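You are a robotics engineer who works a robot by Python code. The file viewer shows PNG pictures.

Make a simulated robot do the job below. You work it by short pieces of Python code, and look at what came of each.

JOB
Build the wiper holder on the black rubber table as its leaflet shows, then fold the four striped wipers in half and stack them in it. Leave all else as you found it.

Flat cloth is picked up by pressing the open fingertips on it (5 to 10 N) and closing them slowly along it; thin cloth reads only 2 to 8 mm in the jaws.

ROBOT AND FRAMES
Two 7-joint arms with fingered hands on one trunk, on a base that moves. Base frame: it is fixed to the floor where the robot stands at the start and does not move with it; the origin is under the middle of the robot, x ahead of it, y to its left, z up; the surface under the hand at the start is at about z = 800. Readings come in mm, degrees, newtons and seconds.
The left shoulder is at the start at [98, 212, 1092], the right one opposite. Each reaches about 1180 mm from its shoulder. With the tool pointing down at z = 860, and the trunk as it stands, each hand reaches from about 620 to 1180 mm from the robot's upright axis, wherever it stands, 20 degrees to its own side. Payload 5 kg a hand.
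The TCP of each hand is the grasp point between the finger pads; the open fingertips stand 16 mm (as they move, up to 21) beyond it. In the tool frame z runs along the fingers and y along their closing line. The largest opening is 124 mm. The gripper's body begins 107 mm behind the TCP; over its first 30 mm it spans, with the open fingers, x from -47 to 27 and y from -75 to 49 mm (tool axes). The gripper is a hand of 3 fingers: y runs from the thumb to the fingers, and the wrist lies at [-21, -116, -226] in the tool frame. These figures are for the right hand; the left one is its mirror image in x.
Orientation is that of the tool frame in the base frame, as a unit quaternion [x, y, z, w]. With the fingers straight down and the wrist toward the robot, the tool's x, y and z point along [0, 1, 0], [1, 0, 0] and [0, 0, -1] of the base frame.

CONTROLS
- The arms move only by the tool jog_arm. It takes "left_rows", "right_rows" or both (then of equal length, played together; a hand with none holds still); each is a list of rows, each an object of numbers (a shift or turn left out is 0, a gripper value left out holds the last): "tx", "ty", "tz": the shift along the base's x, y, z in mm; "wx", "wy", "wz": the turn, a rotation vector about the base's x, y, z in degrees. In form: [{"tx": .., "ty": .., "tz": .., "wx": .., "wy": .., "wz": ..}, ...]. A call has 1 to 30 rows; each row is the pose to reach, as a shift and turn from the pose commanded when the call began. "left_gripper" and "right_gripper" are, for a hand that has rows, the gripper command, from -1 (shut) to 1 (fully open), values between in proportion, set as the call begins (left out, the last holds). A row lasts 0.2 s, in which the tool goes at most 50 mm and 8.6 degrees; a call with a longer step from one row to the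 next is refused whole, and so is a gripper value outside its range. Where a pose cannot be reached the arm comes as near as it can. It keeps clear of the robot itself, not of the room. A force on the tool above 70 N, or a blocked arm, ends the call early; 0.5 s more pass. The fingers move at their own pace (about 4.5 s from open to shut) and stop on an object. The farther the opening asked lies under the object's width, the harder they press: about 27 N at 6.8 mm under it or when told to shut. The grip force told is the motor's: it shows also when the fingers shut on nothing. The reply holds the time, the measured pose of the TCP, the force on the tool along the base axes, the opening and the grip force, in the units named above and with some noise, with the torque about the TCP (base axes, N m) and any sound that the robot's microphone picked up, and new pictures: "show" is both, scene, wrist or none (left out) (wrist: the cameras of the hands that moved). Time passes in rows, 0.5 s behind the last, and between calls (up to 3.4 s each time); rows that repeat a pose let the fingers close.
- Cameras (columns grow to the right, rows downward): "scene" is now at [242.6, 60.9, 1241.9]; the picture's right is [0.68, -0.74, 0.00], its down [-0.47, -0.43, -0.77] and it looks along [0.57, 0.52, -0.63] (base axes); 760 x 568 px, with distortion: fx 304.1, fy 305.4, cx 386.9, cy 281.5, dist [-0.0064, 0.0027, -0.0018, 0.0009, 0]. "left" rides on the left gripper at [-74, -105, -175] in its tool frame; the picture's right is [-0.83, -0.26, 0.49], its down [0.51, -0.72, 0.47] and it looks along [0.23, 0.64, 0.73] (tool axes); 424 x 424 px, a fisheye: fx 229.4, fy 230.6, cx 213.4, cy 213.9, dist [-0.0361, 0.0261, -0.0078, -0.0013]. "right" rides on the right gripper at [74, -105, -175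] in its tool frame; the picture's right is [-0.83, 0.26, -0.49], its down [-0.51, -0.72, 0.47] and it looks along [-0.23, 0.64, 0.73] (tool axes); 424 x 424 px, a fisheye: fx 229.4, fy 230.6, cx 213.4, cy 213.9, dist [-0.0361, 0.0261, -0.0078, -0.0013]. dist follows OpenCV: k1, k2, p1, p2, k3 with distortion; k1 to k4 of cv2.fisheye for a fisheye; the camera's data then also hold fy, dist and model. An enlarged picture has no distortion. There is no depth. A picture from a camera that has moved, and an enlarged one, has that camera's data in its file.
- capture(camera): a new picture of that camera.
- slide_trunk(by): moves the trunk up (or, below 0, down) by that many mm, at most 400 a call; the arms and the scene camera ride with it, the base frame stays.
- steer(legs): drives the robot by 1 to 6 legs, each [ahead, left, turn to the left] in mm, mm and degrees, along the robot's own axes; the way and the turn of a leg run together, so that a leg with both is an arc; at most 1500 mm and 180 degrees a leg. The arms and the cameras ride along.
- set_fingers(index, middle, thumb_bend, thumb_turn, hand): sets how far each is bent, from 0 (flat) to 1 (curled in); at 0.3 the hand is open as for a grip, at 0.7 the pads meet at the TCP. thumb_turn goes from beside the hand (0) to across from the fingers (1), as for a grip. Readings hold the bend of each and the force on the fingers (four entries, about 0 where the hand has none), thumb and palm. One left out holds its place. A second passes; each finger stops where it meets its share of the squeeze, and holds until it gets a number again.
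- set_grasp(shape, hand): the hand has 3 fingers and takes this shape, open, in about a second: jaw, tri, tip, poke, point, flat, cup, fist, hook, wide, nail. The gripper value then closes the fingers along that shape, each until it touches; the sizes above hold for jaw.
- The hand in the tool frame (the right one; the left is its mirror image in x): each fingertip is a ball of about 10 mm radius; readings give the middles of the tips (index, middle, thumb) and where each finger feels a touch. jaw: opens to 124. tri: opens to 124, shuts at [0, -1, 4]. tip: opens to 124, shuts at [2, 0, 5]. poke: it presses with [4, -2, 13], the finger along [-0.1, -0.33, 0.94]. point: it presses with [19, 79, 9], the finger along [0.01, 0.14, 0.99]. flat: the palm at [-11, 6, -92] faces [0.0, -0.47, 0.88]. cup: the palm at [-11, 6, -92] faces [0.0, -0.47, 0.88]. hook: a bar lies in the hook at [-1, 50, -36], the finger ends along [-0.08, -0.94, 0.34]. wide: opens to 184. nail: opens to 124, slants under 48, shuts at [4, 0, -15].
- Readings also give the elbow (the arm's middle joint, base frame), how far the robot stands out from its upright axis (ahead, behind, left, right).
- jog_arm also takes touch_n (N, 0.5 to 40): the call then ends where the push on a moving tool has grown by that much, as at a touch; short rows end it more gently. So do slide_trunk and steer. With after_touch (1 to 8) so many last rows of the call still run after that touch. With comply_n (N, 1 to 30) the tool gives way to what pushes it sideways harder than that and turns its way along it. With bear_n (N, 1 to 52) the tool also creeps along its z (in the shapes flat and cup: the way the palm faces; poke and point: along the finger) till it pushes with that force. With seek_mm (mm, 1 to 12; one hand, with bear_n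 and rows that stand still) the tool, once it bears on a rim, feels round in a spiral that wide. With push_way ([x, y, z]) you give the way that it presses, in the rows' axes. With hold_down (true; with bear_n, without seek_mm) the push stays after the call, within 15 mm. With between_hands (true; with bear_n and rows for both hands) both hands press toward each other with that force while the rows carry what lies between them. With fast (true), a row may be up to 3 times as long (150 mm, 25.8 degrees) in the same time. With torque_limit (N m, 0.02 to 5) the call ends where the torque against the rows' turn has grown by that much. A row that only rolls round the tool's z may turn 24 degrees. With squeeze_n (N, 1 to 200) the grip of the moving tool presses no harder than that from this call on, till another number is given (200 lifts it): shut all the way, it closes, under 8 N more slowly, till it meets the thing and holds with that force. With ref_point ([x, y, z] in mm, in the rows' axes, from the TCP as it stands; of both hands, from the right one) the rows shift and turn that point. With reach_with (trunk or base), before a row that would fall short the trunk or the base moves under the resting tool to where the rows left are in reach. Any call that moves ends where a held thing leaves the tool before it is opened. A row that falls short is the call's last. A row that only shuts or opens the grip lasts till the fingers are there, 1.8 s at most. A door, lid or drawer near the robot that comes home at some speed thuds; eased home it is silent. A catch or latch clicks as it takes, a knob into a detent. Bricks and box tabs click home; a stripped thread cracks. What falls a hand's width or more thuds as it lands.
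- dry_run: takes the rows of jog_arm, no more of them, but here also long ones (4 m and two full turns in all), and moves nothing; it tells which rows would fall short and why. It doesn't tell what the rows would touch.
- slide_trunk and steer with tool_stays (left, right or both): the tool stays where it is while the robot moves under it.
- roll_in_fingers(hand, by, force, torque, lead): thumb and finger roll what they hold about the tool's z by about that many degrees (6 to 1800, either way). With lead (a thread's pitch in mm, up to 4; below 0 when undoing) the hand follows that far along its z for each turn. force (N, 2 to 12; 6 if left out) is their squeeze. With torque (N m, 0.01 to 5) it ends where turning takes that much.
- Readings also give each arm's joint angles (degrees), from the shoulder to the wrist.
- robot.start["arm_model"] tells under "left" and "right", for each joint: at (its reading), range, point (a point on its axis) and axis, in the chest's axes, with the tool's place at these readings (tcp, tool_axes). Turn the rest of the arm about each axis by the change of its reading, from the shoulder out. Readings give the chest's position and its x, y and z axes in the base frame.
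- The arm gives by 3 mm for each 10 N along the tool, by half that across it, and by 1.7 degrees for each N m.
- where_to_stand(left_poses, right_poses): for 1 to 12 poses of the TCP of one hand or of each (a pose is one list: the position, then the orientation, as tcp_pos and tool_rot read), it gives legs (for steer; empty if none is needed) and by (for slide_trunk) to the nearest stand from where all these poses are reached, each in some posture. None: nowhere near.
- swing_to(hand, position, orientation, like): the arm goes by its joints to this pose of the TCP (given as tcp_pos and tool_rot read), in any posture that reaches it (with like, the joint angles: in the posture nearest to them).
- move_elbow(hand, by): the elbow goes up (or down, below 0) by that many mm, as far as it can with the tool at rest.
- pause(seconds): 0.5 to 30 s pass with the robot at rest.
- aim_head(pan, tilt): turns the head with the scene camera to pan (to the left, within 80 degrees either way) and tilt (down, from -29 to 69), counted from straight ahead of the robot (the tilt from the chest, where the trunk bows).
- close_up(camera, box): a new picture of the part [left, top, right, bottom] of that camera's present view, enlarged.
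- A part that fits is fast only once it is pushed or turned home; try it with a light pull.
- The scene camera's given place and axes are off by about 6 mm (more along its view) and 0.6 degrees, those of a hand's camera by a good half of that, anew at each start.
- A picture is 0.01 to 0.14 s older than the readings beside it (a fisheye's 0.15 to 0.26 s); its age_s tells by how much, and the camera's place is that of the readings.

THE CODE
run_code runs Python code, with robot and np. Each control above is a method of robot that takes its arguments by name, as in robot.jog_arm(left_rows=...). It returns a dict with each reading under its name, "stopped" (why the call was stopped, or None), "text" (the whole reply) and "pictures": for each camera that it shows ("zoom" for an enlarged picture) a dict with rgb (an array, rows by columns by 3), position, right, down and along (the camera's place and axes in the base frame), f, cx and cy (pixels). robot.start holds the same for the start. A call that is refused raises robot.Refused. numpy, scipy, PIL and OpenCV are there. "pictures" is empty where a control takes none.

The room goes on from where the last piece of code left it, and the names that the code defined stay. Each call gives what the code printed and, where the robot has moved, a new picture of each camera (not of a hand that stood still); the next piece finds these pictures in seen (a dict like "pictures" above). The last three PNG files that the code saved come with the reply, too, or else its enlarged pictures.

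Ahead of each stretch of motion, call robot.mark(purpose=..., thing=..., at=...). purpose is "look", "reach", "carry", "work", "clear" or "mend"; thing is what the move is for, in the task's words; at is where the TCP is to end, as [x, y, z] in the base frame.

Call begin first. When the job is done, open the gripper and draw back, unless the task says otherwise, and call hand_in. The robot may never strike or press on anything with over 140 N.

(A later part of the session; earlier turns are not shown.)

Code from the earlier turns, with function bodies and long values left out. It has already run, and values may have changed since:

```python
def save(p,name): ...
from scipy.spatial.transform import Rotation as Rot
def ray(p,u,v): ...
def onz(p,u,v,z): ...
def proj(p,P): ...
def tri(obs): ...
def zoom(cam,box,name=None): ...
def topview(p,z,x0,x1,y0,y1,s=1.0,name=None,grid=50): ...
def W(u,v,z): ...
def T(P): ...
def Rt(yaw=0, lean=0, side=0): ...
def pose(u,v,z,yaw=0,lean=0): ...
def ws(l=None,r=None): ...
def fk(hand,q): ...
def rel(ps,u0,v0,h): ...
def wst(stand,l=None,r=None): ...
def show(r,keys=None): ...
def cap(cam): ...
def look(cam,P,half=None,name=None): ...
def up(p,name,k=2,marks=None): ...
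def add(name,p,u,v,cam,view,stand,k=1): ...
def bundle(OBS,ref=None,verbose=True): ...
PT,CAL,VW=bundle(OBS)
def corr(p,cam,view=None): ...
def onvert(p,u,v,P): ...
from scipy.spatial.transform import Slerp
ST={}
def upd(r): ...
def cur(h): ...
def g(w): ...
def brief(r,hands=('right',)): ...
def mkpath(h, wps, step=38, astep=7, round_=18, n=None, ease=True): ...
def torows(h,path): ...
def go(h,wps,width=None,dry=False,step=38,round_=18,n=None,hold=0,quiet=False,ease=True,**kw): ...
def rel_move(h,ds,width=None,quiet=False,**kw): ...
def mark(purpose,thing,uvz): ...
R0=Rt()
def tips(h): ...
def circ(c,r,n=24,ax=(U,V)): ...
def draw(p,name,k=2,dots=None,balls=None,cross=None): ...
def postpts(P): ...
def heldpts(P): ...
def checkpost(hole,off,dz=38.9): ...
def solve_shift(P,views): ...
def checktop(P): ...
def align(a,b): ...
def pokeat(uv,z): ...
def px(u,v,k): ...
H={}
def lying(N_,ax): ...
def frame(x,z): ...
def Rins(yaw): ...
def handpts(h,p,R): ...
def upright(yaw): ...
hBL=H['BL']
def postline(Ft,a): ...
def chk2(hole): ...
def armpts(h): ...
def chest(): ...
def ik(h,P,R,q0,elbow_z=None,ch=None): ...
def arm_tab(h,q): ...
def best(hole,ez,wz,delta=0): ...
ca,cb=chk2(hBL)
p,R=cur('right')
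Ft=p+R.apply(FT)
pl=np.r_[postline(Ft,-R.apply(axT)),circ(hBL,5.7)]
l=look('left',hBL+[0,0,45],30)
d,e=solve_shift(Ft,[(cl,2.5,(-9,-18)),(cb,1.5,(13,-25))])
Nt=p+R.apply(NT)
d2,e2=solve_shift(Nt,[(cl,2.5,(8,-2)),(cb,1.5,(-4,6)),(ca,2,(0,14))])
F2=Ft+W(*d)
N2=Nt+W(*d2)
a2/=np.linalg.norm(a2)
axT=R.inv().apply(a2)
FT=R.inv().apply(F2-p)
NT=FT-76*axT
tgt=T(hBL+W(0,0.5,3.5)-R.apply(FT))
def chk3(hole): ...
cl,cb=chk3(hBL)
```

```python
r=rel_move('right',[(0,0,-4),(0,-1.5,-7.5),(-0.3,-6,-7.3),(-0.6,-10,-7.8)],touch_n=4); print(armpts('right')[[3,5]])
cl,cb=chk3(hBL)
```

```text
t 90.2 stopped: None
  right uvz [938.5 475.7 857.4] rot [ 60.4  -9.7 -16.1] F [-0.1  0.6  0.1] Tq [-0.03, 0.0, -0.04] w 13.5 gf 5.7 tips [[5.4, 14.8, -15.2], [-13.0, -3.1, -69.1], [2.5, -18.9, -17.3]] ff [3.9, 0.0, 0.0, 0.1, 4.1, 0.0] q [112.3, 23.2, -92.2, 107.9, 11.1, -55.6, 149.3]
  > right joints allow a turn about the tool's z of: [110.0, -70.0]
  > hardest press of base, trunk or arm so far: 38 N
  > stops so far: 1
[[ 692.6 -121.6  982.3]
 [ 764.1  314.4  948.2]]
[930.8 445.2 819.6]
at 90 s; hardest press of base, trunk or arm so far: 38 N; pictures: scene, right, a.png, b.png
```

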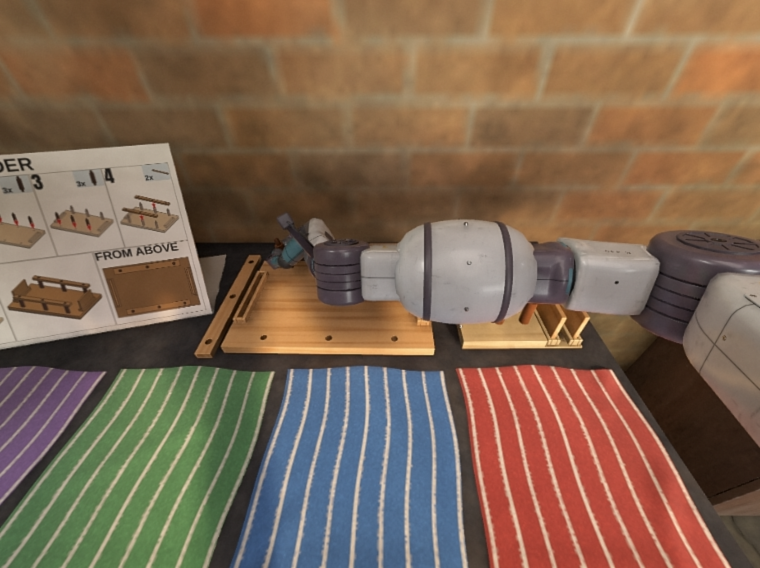

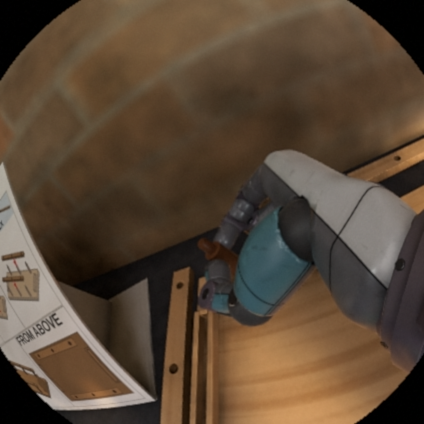

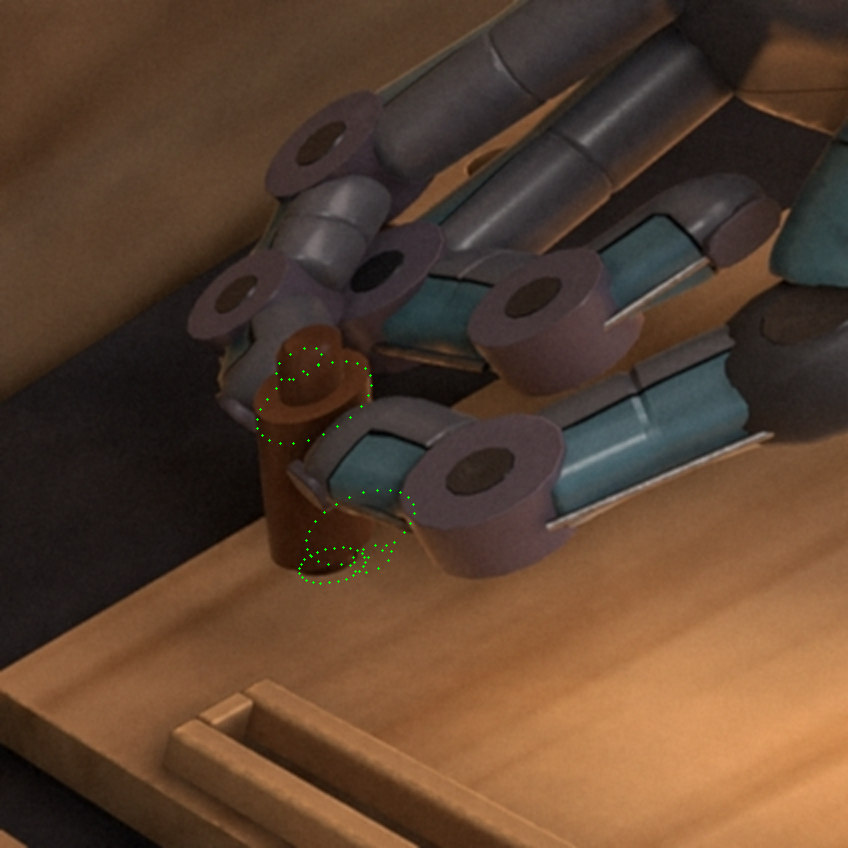

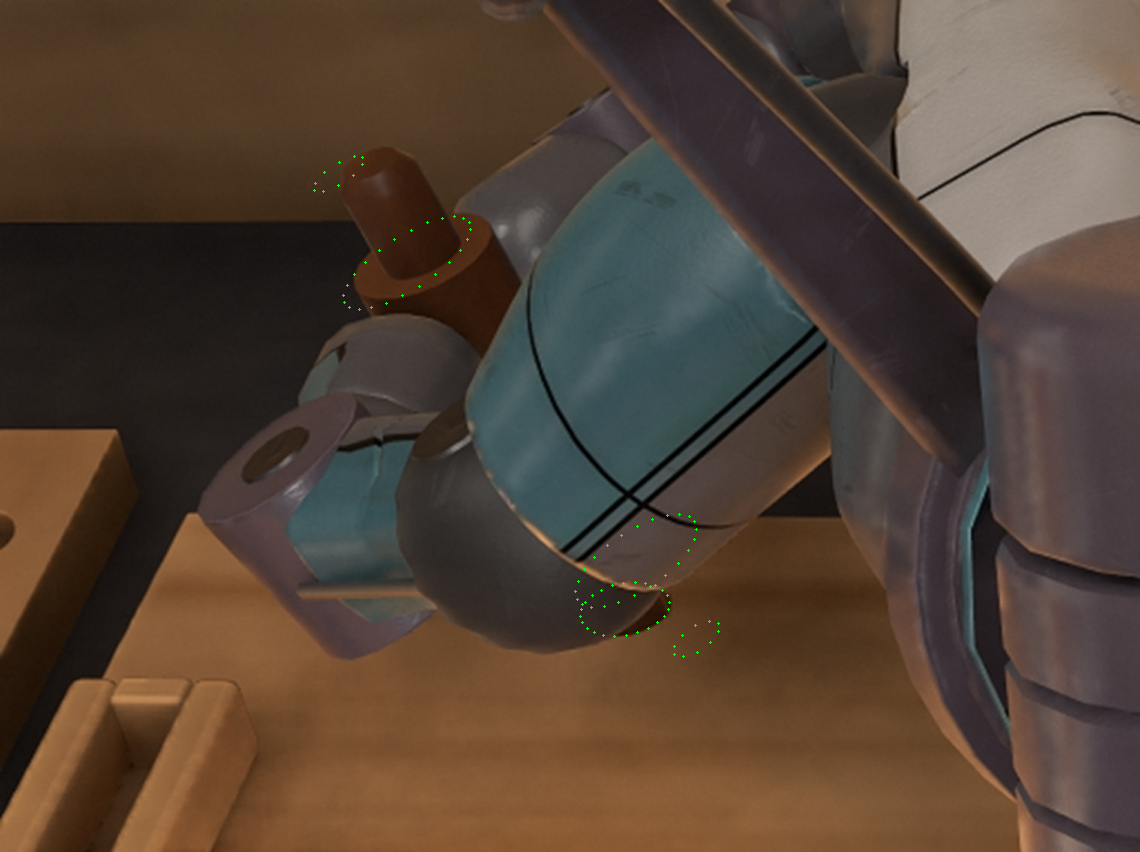

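```python
r=rel_move('right',[(0,-4,-0.8),(0,-7,-2.2),(0,-9.5,-4.5),(0,-9.5,-6.5)],touch_n=4); print(armpts('right')[[3,5]])
a=look('left',hBL+[0,0,25],22); cl=corr(a,'left'); draw(cl,'a.png',2,postpts(hBL+[0,0,63.6]))
b=look('scene',hBL+[0,0,25],35); cb=corr(b,'scene'); draw(cb,'b.png',1.5,postpts(hBL+[0,0,63.6]));
```

```text
t 91.4 stopped: None
  right uvz [938.5 465.9 850.6] rot [ 60.5  -9.6 -16.3] F [0.1 0.3 1.2] Tq [-0.1, 0.06, -0.01] w 13.5 gf 4.4 tips [[5.4, 14.8, -15.2], [-13.0, -3.1, -69.1], [2.5, -18.9, -17.3]] ff [3.8, 0.1, 0.0, 0.0, 4.3, 0.0] q [111.4, 24.4, -92.1, 108.3, 10.5, -55.0, 149.1]
  > right joints allow a turn about the tool's z of: [110.0, -70.0]
  > hardest press of base, trunk or arm so far: 38 N
  > stops so far: 1
[[ 687.6 -130.9  976.3]
 [ 764.7  303.9  940.3]]
at 91 s; hardest press of base, trunk or arm so far: 38 N; pictures: scene, right, a.png, b.png
```

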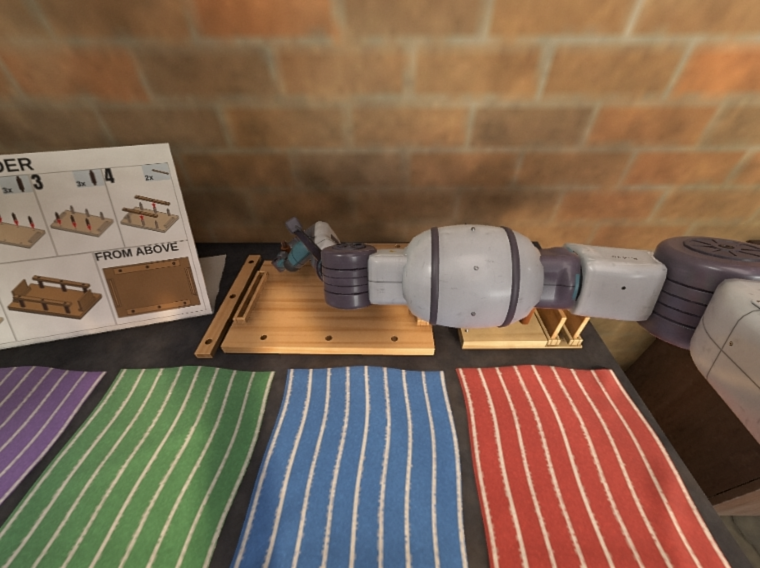

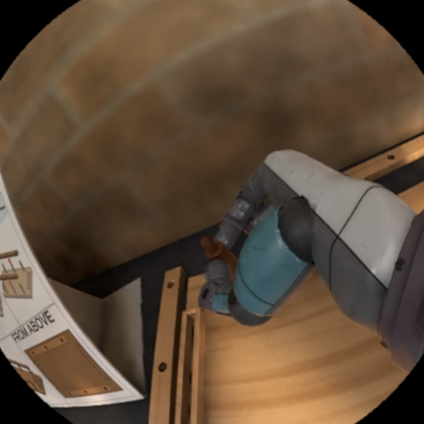

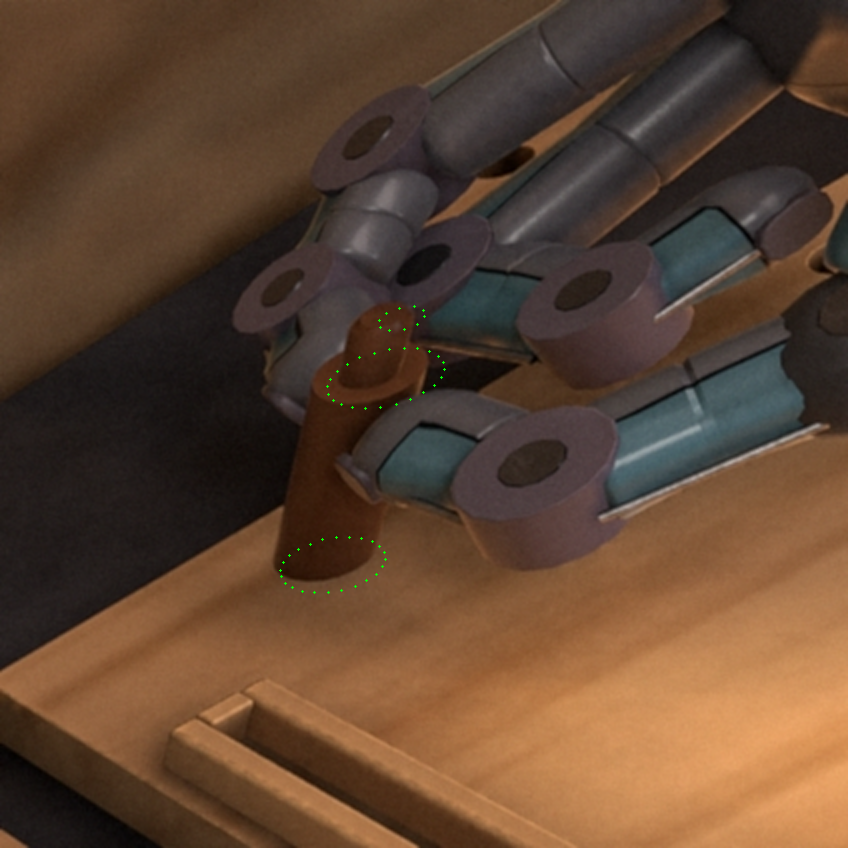

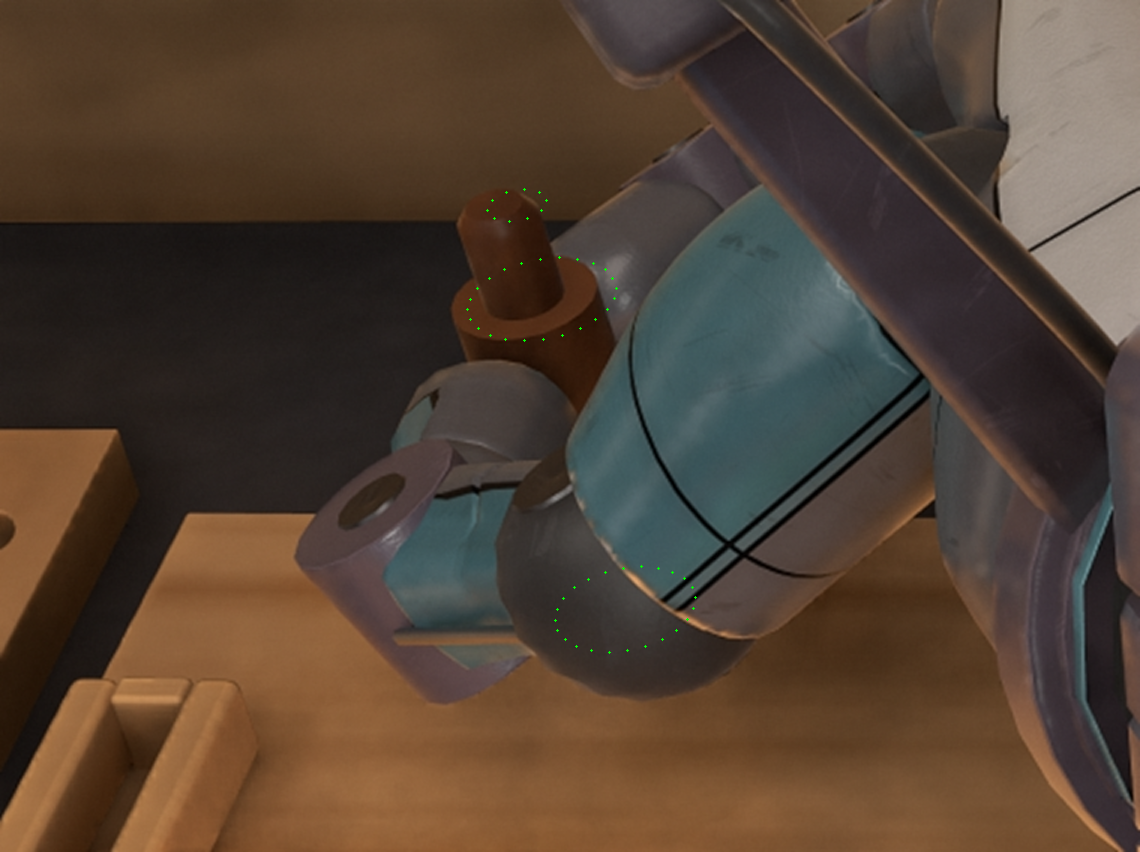

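```python
p,R=cur('right'); pt=T(p); bz=T(R.apply([0,0,-1]))
mark('clear','post 1',(900,410,950))
r=rel_move('right',[(0,0,0)],width=32,quiet=True)
Rm=Slerp([0,1],Rot.concatenate([R,R0]))(0.5)
r=go('right',[(tuple(pt+bz*22+[0,0,8]),R),(tuple(pt+bz*40+[0,0,50]),R),((900,400,950),Rm)],step=28,round_=8); print(armpts('right')[[3,5]])
r=upd(robot.set_grasp(shape='jaw',hand='right'))
a=look('left',hBL+[0,0,25],22); cl=corr(a,'left'); draw(cl,'a.png',2,postpts(hBL+[0,0,63.6]))
b=look('scene',hBL+[0,0,25],35); cb=corr(b,'scene'); draw(cb,'b.png',1.5,postpts(hBL+[0,0,63.6]));
```

```text
t 95.3 stopped: None
  right uvz [900.6 399.5 949.7] rot [30.2 -4.9 -8. ] F [-0.1 -0.4  0.4] Tq [-0.01, 0.05, 0.03] w 32.0 gf 0.0 tips [[3.2, 26.6, -15.4], [-12.9, -3.7, -56.9], [2.8, -27.0, -15.8]] ff [0.0, 0.0, 0.0, 0.0, 0.1, 0.0] q [136.9, 26.5, -97.6, 113.4, 51.0, -64.9, 118.0]
  > right joints allow a turn about the tool's z of: [80.0, -360.0]
  > hardest press of base, trunk or arm so far: 38 N
  > stops so far: 1
[[ 688.6 -147.9 1171. ]
 [ 757.5  287.6 1127.6]]
at 98 s; hardest press of base, trunk or arm so far: 38 N; pictures: scene, right, a.png, b.png
```

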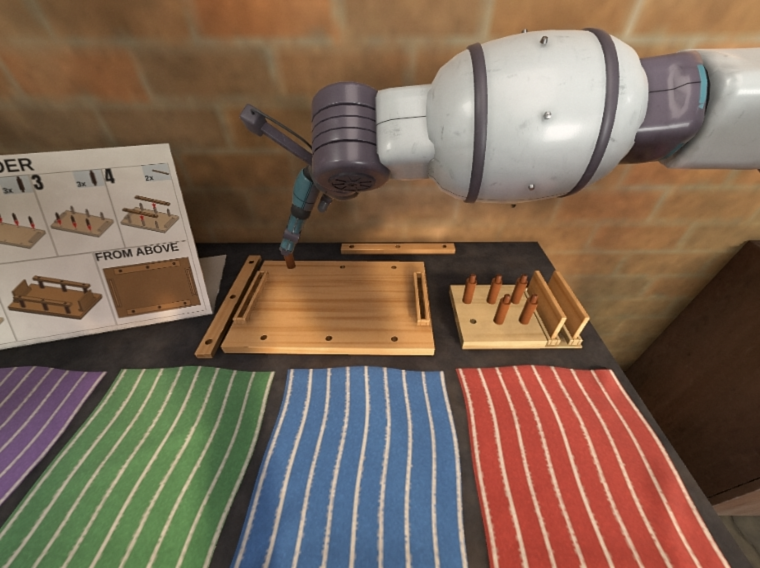

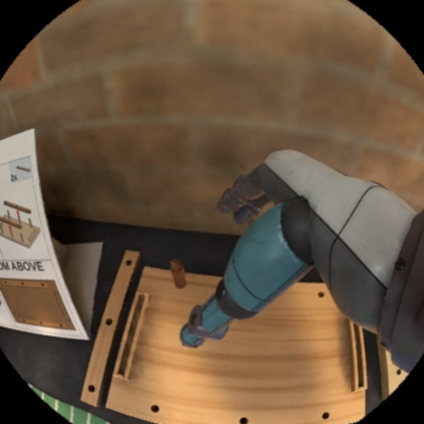

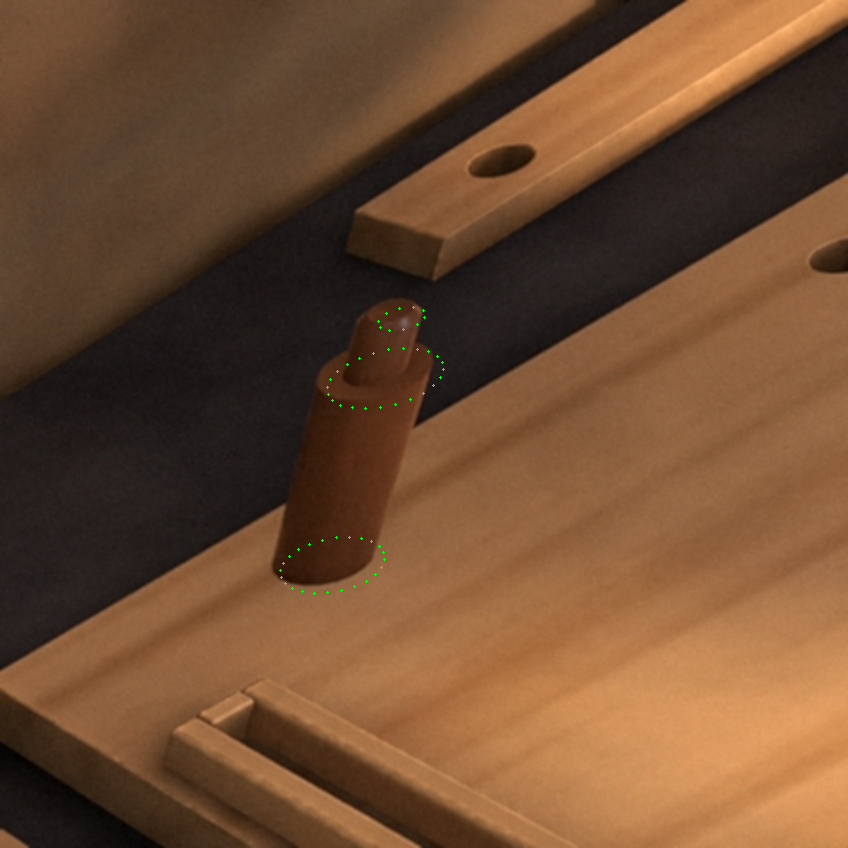

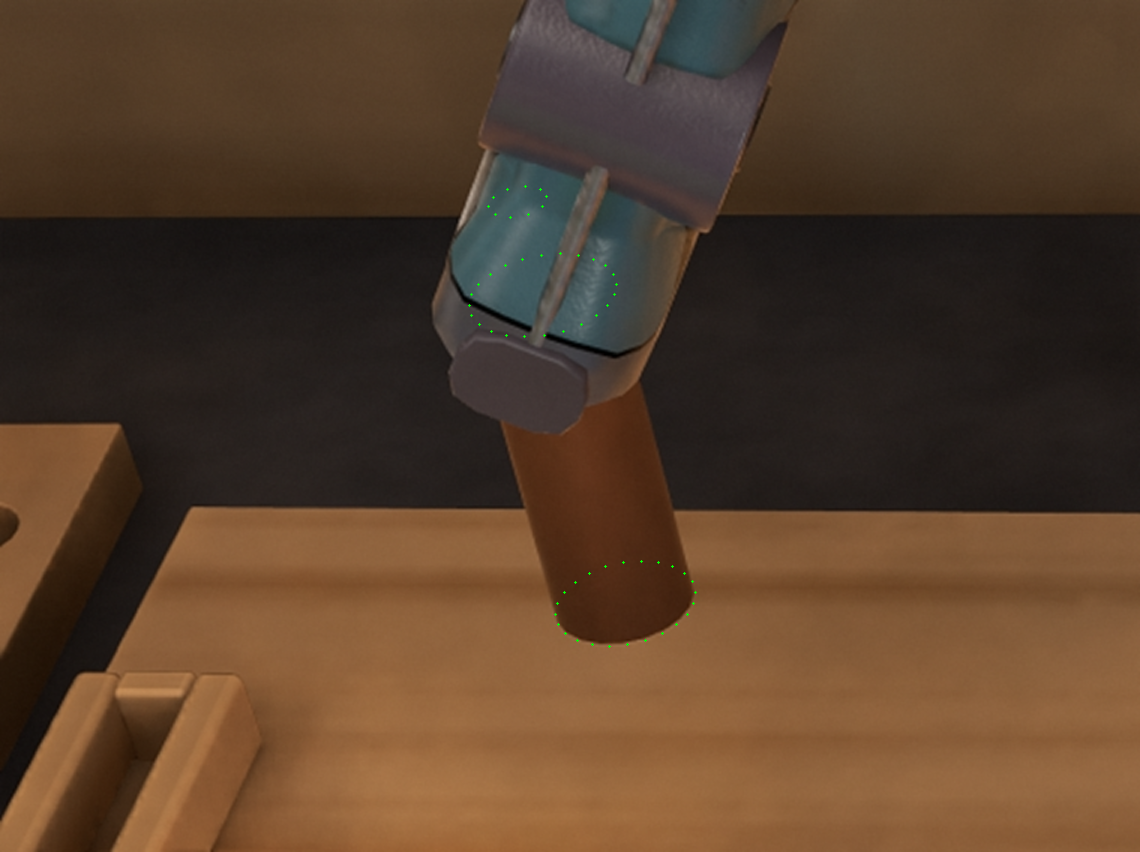

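```python
def pickpost(key,name,via=(),n=None,width=30):
    pf=T(PT[key]); gx,gy=pf[0]-1.2,pf[1]+3.6
    mark('reach',name,(gx,gy,861))
    r=go('right',list(via)+[((gx,gy+6,925),R0),((gx,gy,900),R0),((gx,gy,861),R0)],width=width,step=30,round_=7,n=n,squeeze_n=200,quiet=True)
    print('at post',T(r['right_tcp_pos']),'F',T(r['right_wrist_force']),r['right_gripper_width'],r['stopped'])
    if r['stopped'] or np.linalg.norm(r['right_wrist_force'])>3: brief(r); return None
    r=rel_move('right',[(0,0,0)],width=0)
    p=T(cur('right')[0]); return np.r_[pf[:2]-p[:2],p[2]-822.2]
def carrypost(off,hole,name,via,lift=905):
    p=T(cur('right')[0]); hb=T(hole); tg=(hb[0]-off[0],hb[1]-off[1],823.8+off[2]+19)
    mark('carry',name,(tg[0],tg[1],tg[2]-19))
    r=go('right',[((p[0],p[1],lift),R0)]+[(v,R0) for v in via]+[((tg[0],tg[1]-4,tg[2]+18),R0),(tg,R0)],step=32,round_=8)
    return checkpost(hole,off,off[2])
off=pickpost('pFM','post 2',via=[((830,150,945),R0)],n=19); print(off)
if off is not None and ST['right_gripper_width']>3:
    ca,cb=carrypost(off,H['BM'],'post 2',[(785,110,925)])
```

```text
at post [779.2  55.8 860.7] F [-0.1 -0.3  0.3] 29.4 None
t 104.7 stopped: None
  right uvz [779.3  55.9 860.9] rot [-0.2 -0.1 -0.2] F [ 0.8 -0.8  0.3] Tq [0.03, -0.02, 0.04] w 5.6 gf 19.0 tips [[7.1, 9.8, 4.6], [-17.3, 13.2, 6.0], [0.8, -13.6, 2.3]] ff [12.4, 13.7, 0.0, 0.0, 14.9, 0.0] q [145.9, 61.2, -113.1, 136.4, 55.1, -71.5, 82.8]
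  > right joints allow a turn about the tool's z of: [90.0, -240.0]
  > hardest press of base, trunk or arm so far: 38 N
  > stops so far: 1
[ 0.9 -3.1 38.7]
t 108.2 stopped: None
  right uvz [929.6 348.6 881.4] rot [ 0.1  0.2 -0.2] F [-0.2 -0.3 -0.2] Tq [0.05, -0.03, 0.03] w 4.3 gf 18.9 tips [[8.8, 6.4, 3.8], [-15.1, 14.6, 4.9], [-0.2, -13.0, 3.6]] ff [21.8, 25.3, 0.0, 0.0, 16.0, 0.0] q [141.0, 19.2, -105.8, 102.3, 63.9, -73.3, 90.0]
  > right joints allow a turn about the tool's z of: [110.0, -220.0]
  > hardest press of base, trunk or arm so far: 38 N
  > stops so far: 1
at 108 s; hardest press of base, trunk or arm so far: 38 N; pictures: scene, right, a.png, b.png
```

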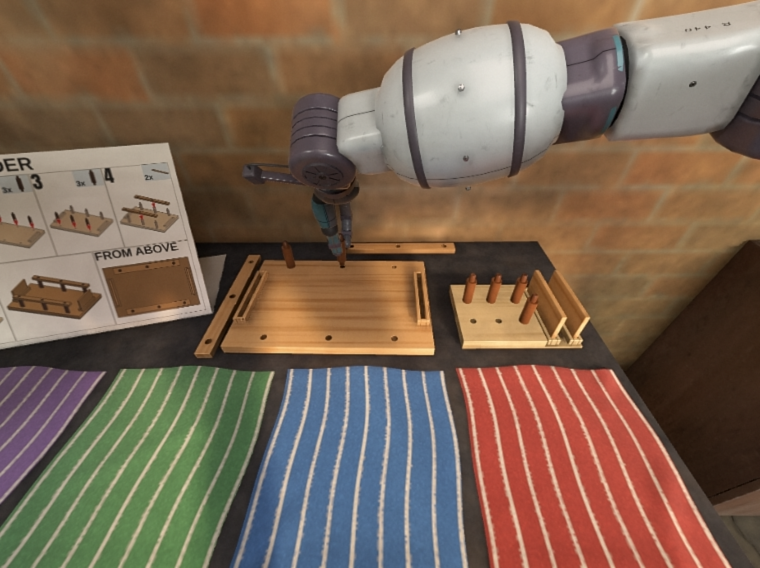

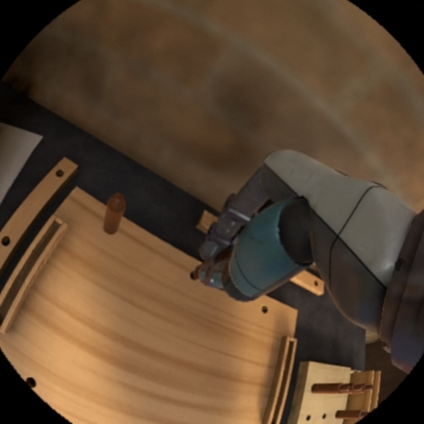

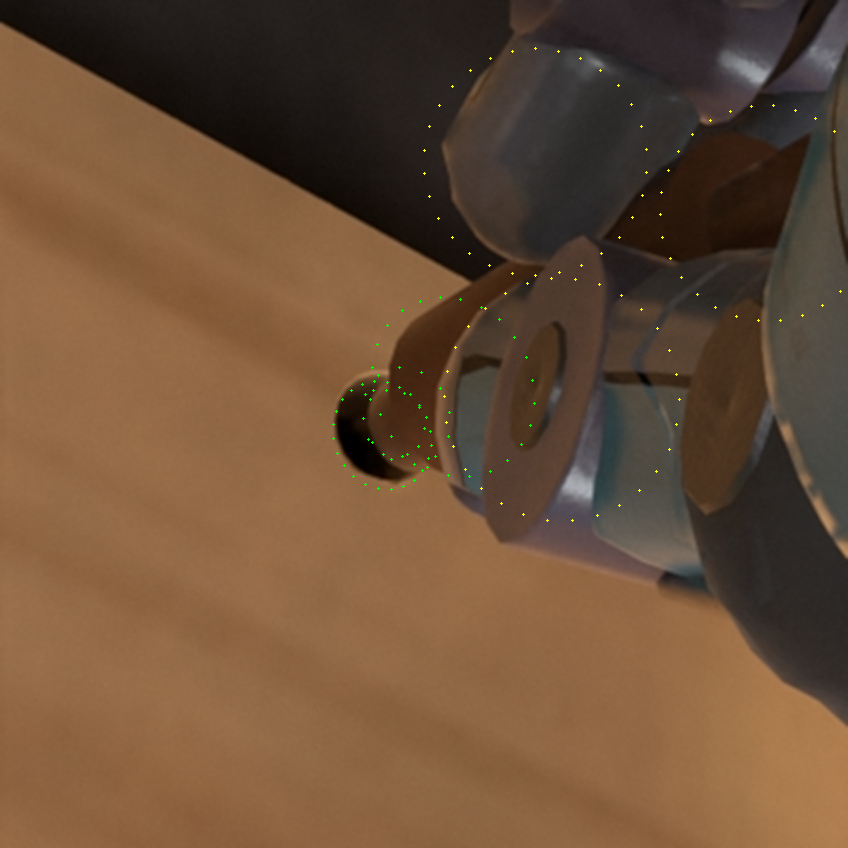

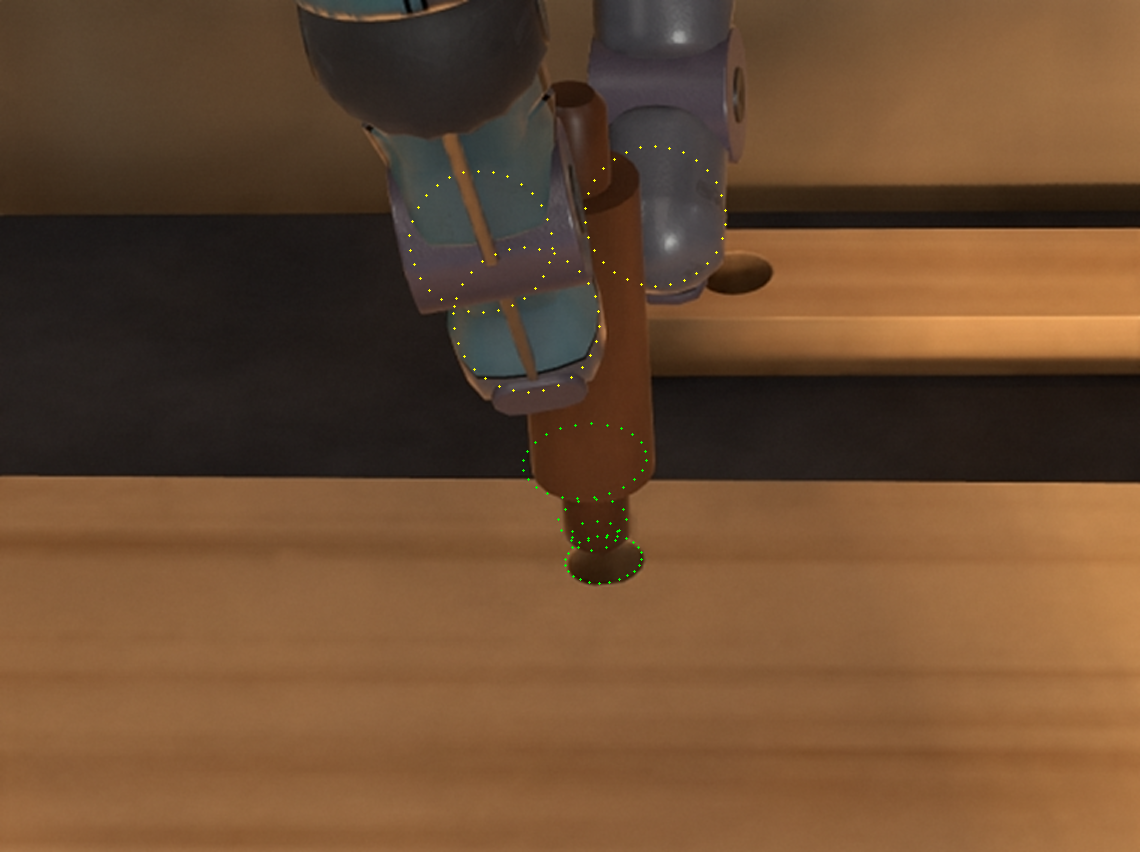

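```python
def corr_post(hole,off,sh_hand,sh_scene):
    p,_=cur('right'); P=p+W(off[0],off[1],-off[2]-11)
    d,e=solve_shift(P,[(ca,2,sh_hand),(cb,1.5,sh_scene)]); c=T(hole)-T(P)-d; print('shift',d,e,'corr',c); return c
c=corr_post(H['BM'],off,(3,16),(4,2))
mark('work','post 2',T(cur('right')[0])+[c[0],c[1],-20])
r=rel_move('right',[(c[0],c[1],-z) for z in (2,6,10,14,17,20,22,24,26,28,30,32)],touch_n=15)
ca,cb=checkpost(H['BM'],off,off[2])
```

```text
shift [-1.7 -0.8  0.8] [ 0.2 -0.  -0.1  0.1] corr [ 2.2 -0.1 -8.7]
t 111.1 stopped: stopped in row 12 (right hand): the force on the tool changed by as much as was asked; the commanded pose now lies on the row's line, as far along as the tool got
  right uvz [931.4 348.7 862. ] rot [-0.  -0.2 -0.1] F [-1.1  0.5  3.1] Tq [-0.01, 0.04, 0.02] w 5.6 gf 27.5 tips [[8.8, 7.1, 2.5], [-15.0, 13.1, 4.6], [0.7, -13.6, 3.0]] ff [23.2, 27.5, 0.0, 0.0, 23.4, 0.0] q [139.3, 19.0, -106.4, 102.2, 61.6, -72.7, 90.8]
  > right joints allow a turn about the tool's z of: [110.0, -230.0]
  > hardest press of base, trunk or arm so far: 38 N
  > stops so far: 1
  > stopped in row 12 (right hand): the force on the tool changed by as much as was asked; the commanded pose now lies on the row's line, as far along as the tool got
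at 111 s; hardest press of base, trunk or arm so far: 38 N; pictures: scene, right, a.png, b.png
```

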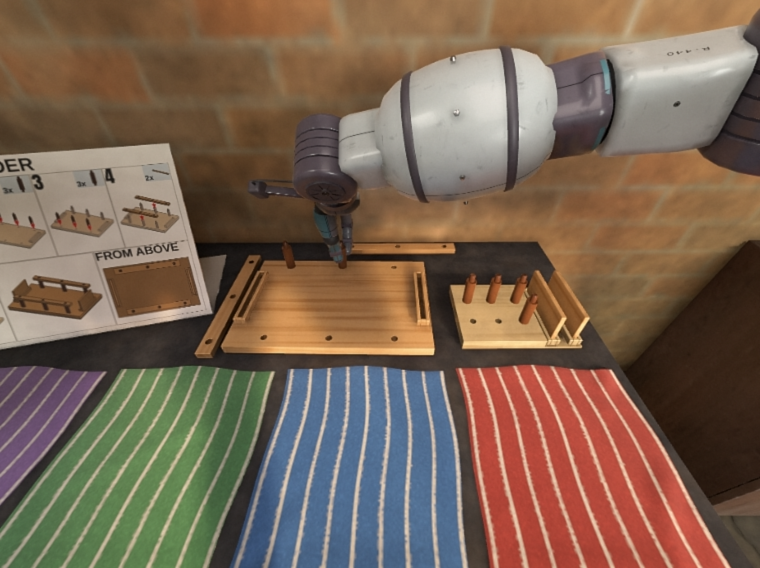

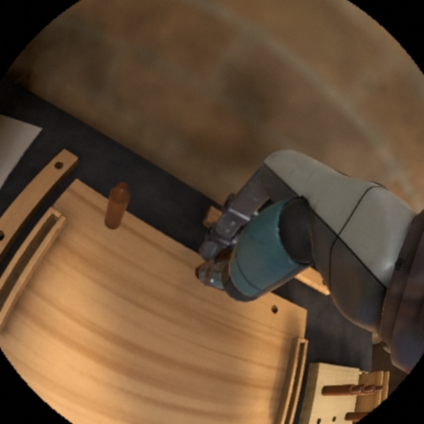

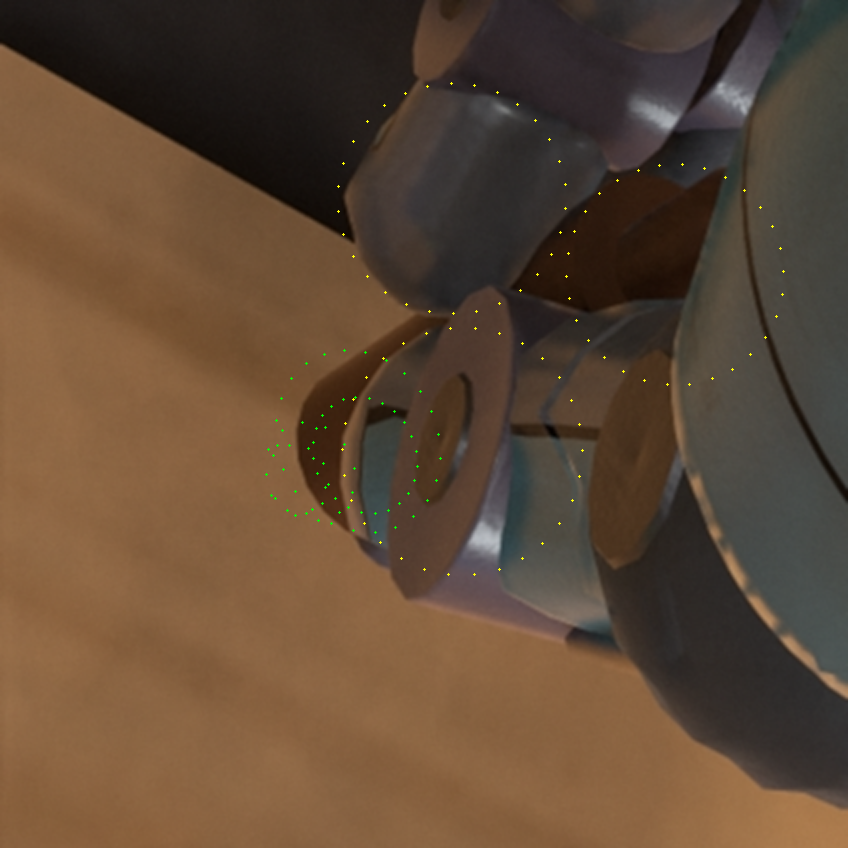

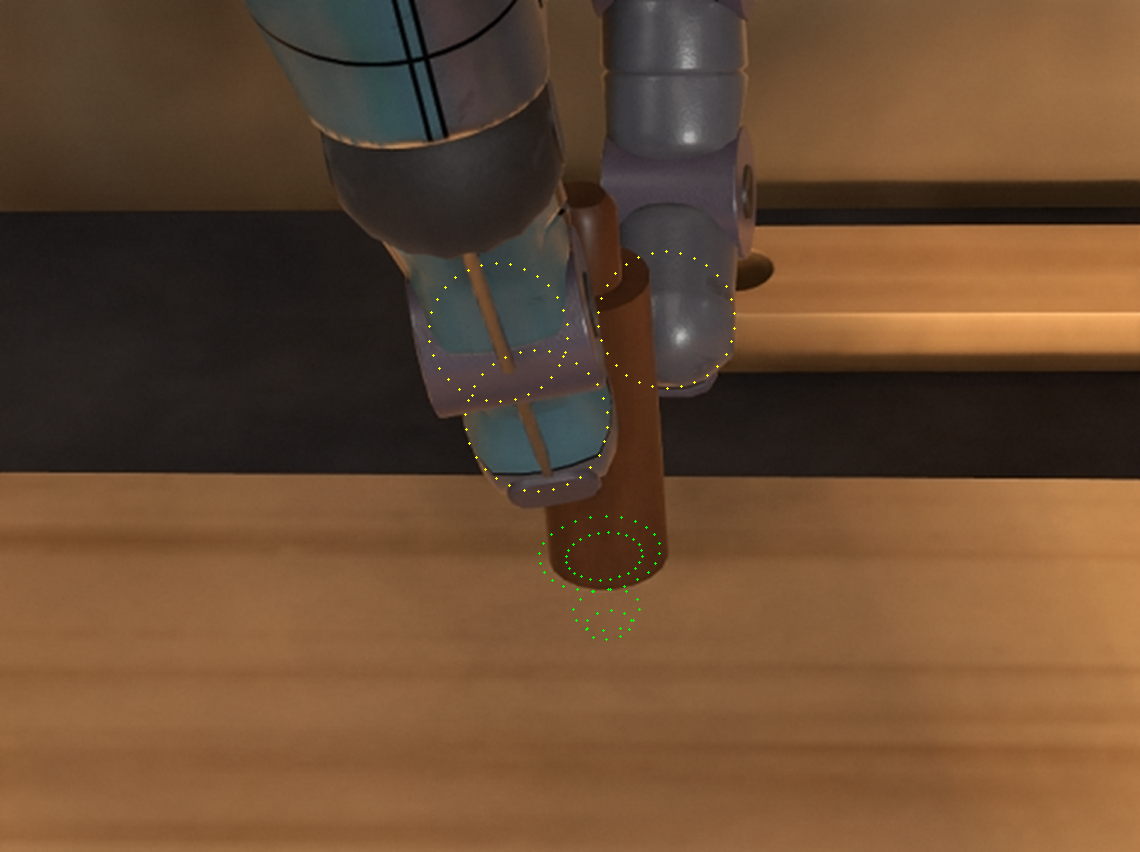

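```python
r=rel_move('right',[(0,0,z) for z in (2,4,5.5,5.5,5.5)])
ca,cb=checkpost(H['BM'],off,off[2])
```

```text
t 112.2 stopped: None
  right uvz [931.7 348.4 866.1] rot [ 0.1 -0.1 -0.1] F [-0.6  0.9 -0.8] Tq [0.06, 0.07, 0.02] w 5.3 gf 18.8 tips [[9.0, 9.7, 4.1], [-16.8, 13.3, 4.9], [0.5, -12.8, 2.8]] ff [10.8, 14.8, 0.0, 0.1, 14.6, 0.0] q [139.5, 19.2, -106.1, 102.2, 62.0, -72.9, 90.6]
  > right joints allow a turn about the tool's z of: [110.0, -220.0]
  > hardest press of base, trunk or arm so far: 38 N
  > stops so far: 1
at 112 s; hardest press of base, trunk or arm so far: 38 N; pictures: scene, right, a.png, b.png
```

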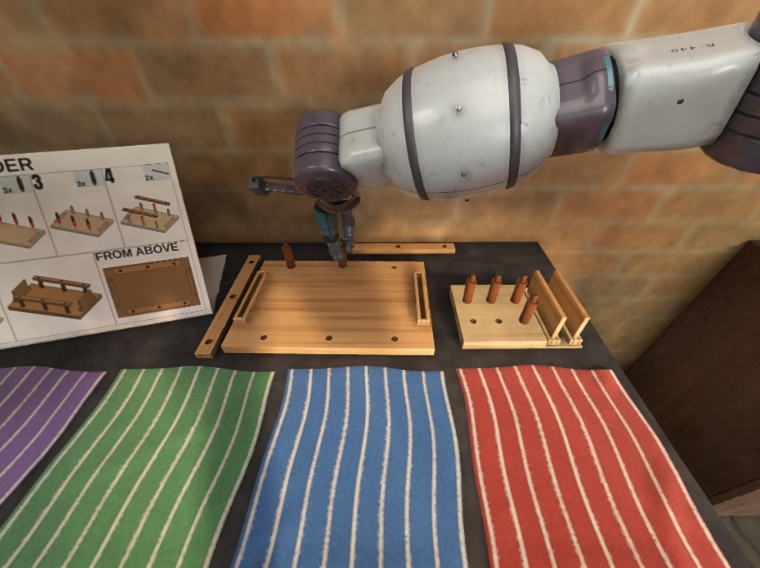

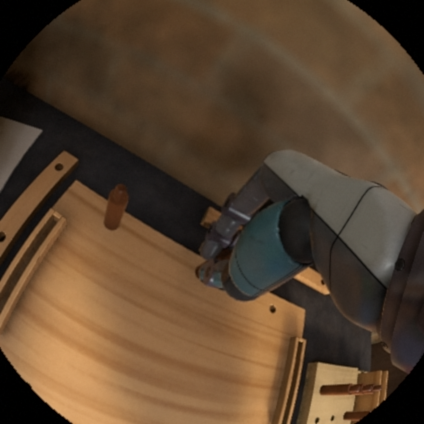

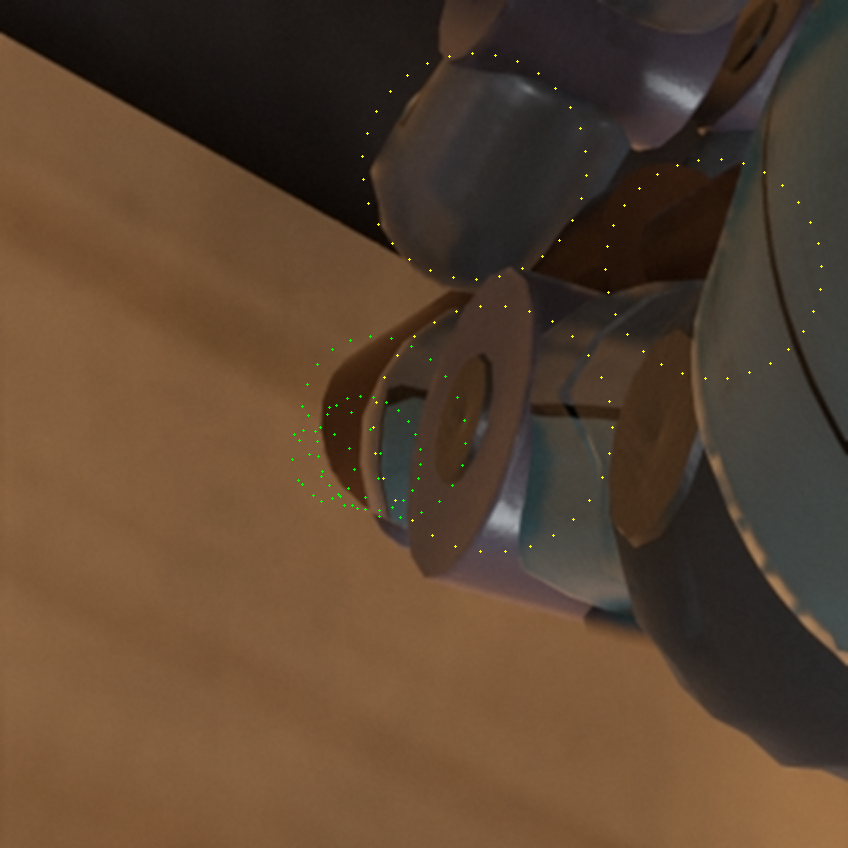

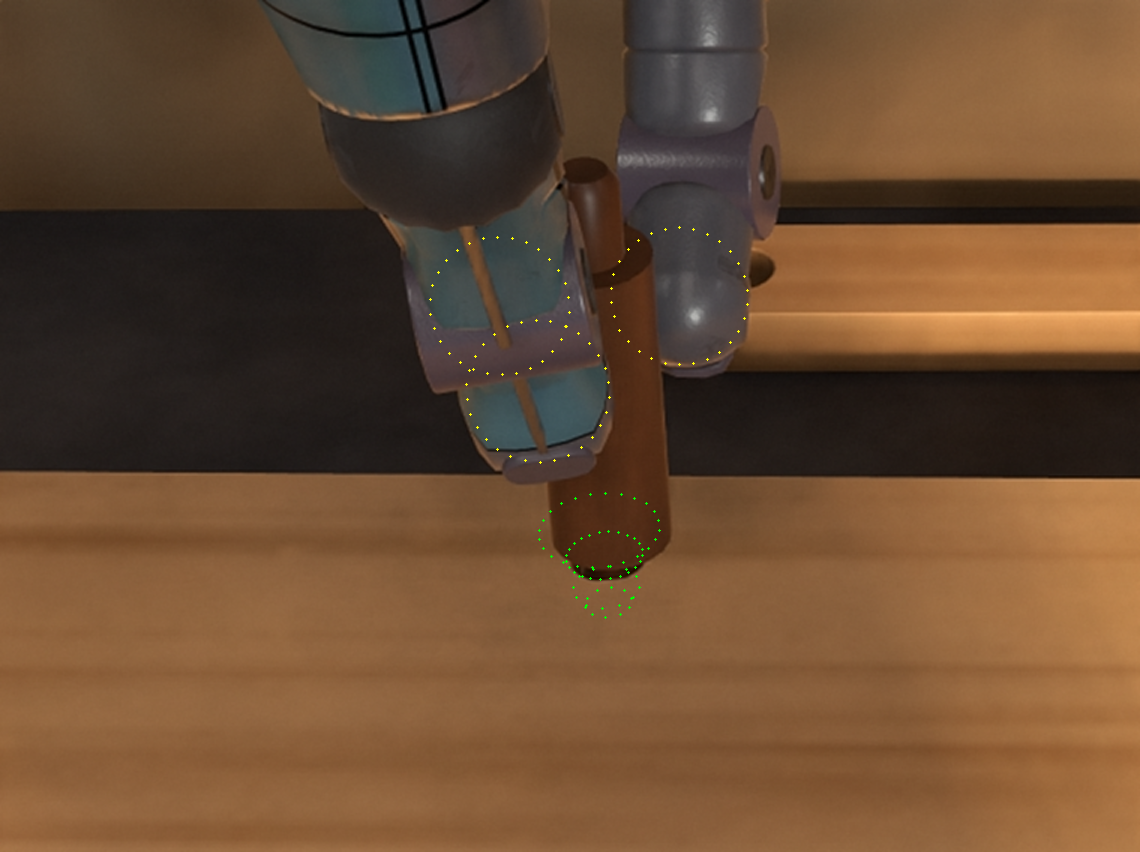

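```python
r=rel_move('right',[(0,0,z) for z in (4,9,13,13)],quiet=True)
r=rel_move('right',[(0,0,-z) for z in (4,9,14,18,22,26,29,32,35,37,39,41,41)],touch_n=30)
ca,cb=checkpost(H['BM'],off,off[2])
```

```text
t 114.9 stopped: stopped in row 8 (right hand): the held thing left the tool; the commanded pose is now the measured one
  right uvz [930.9 348.3 850.8] rot [ 0.1  0.2 -0.1] F [ 0.1 -0.2 -0.3] Tq [0.04, -0.01, 0.04] w 3.0 gf 0.1 tips [[8.4, 8.1, 3.9], [-15.1, 4.0, 1.9], [1.3, -8.3, 2.3]] ff [0.0, 0.0, 0.0, 0.1, 0.1, 0.1] q [138.3, 19.0, -106.7, 101.9, 61.0, -72.4, 91.0]
  > right joints allow a turn about the tool's z of: [110.0, -230.0]
  > hardest press of base, trunk or arm so far: 38 N
  > stops so far: 1
  > stopped in row 8 (right hand): the held thing left the tool; the commanded pose is now the measured one
at 115 s; hardest press of base, trunk or arm so far: 38 N; pictures: scene, right, a.png, b.png
```

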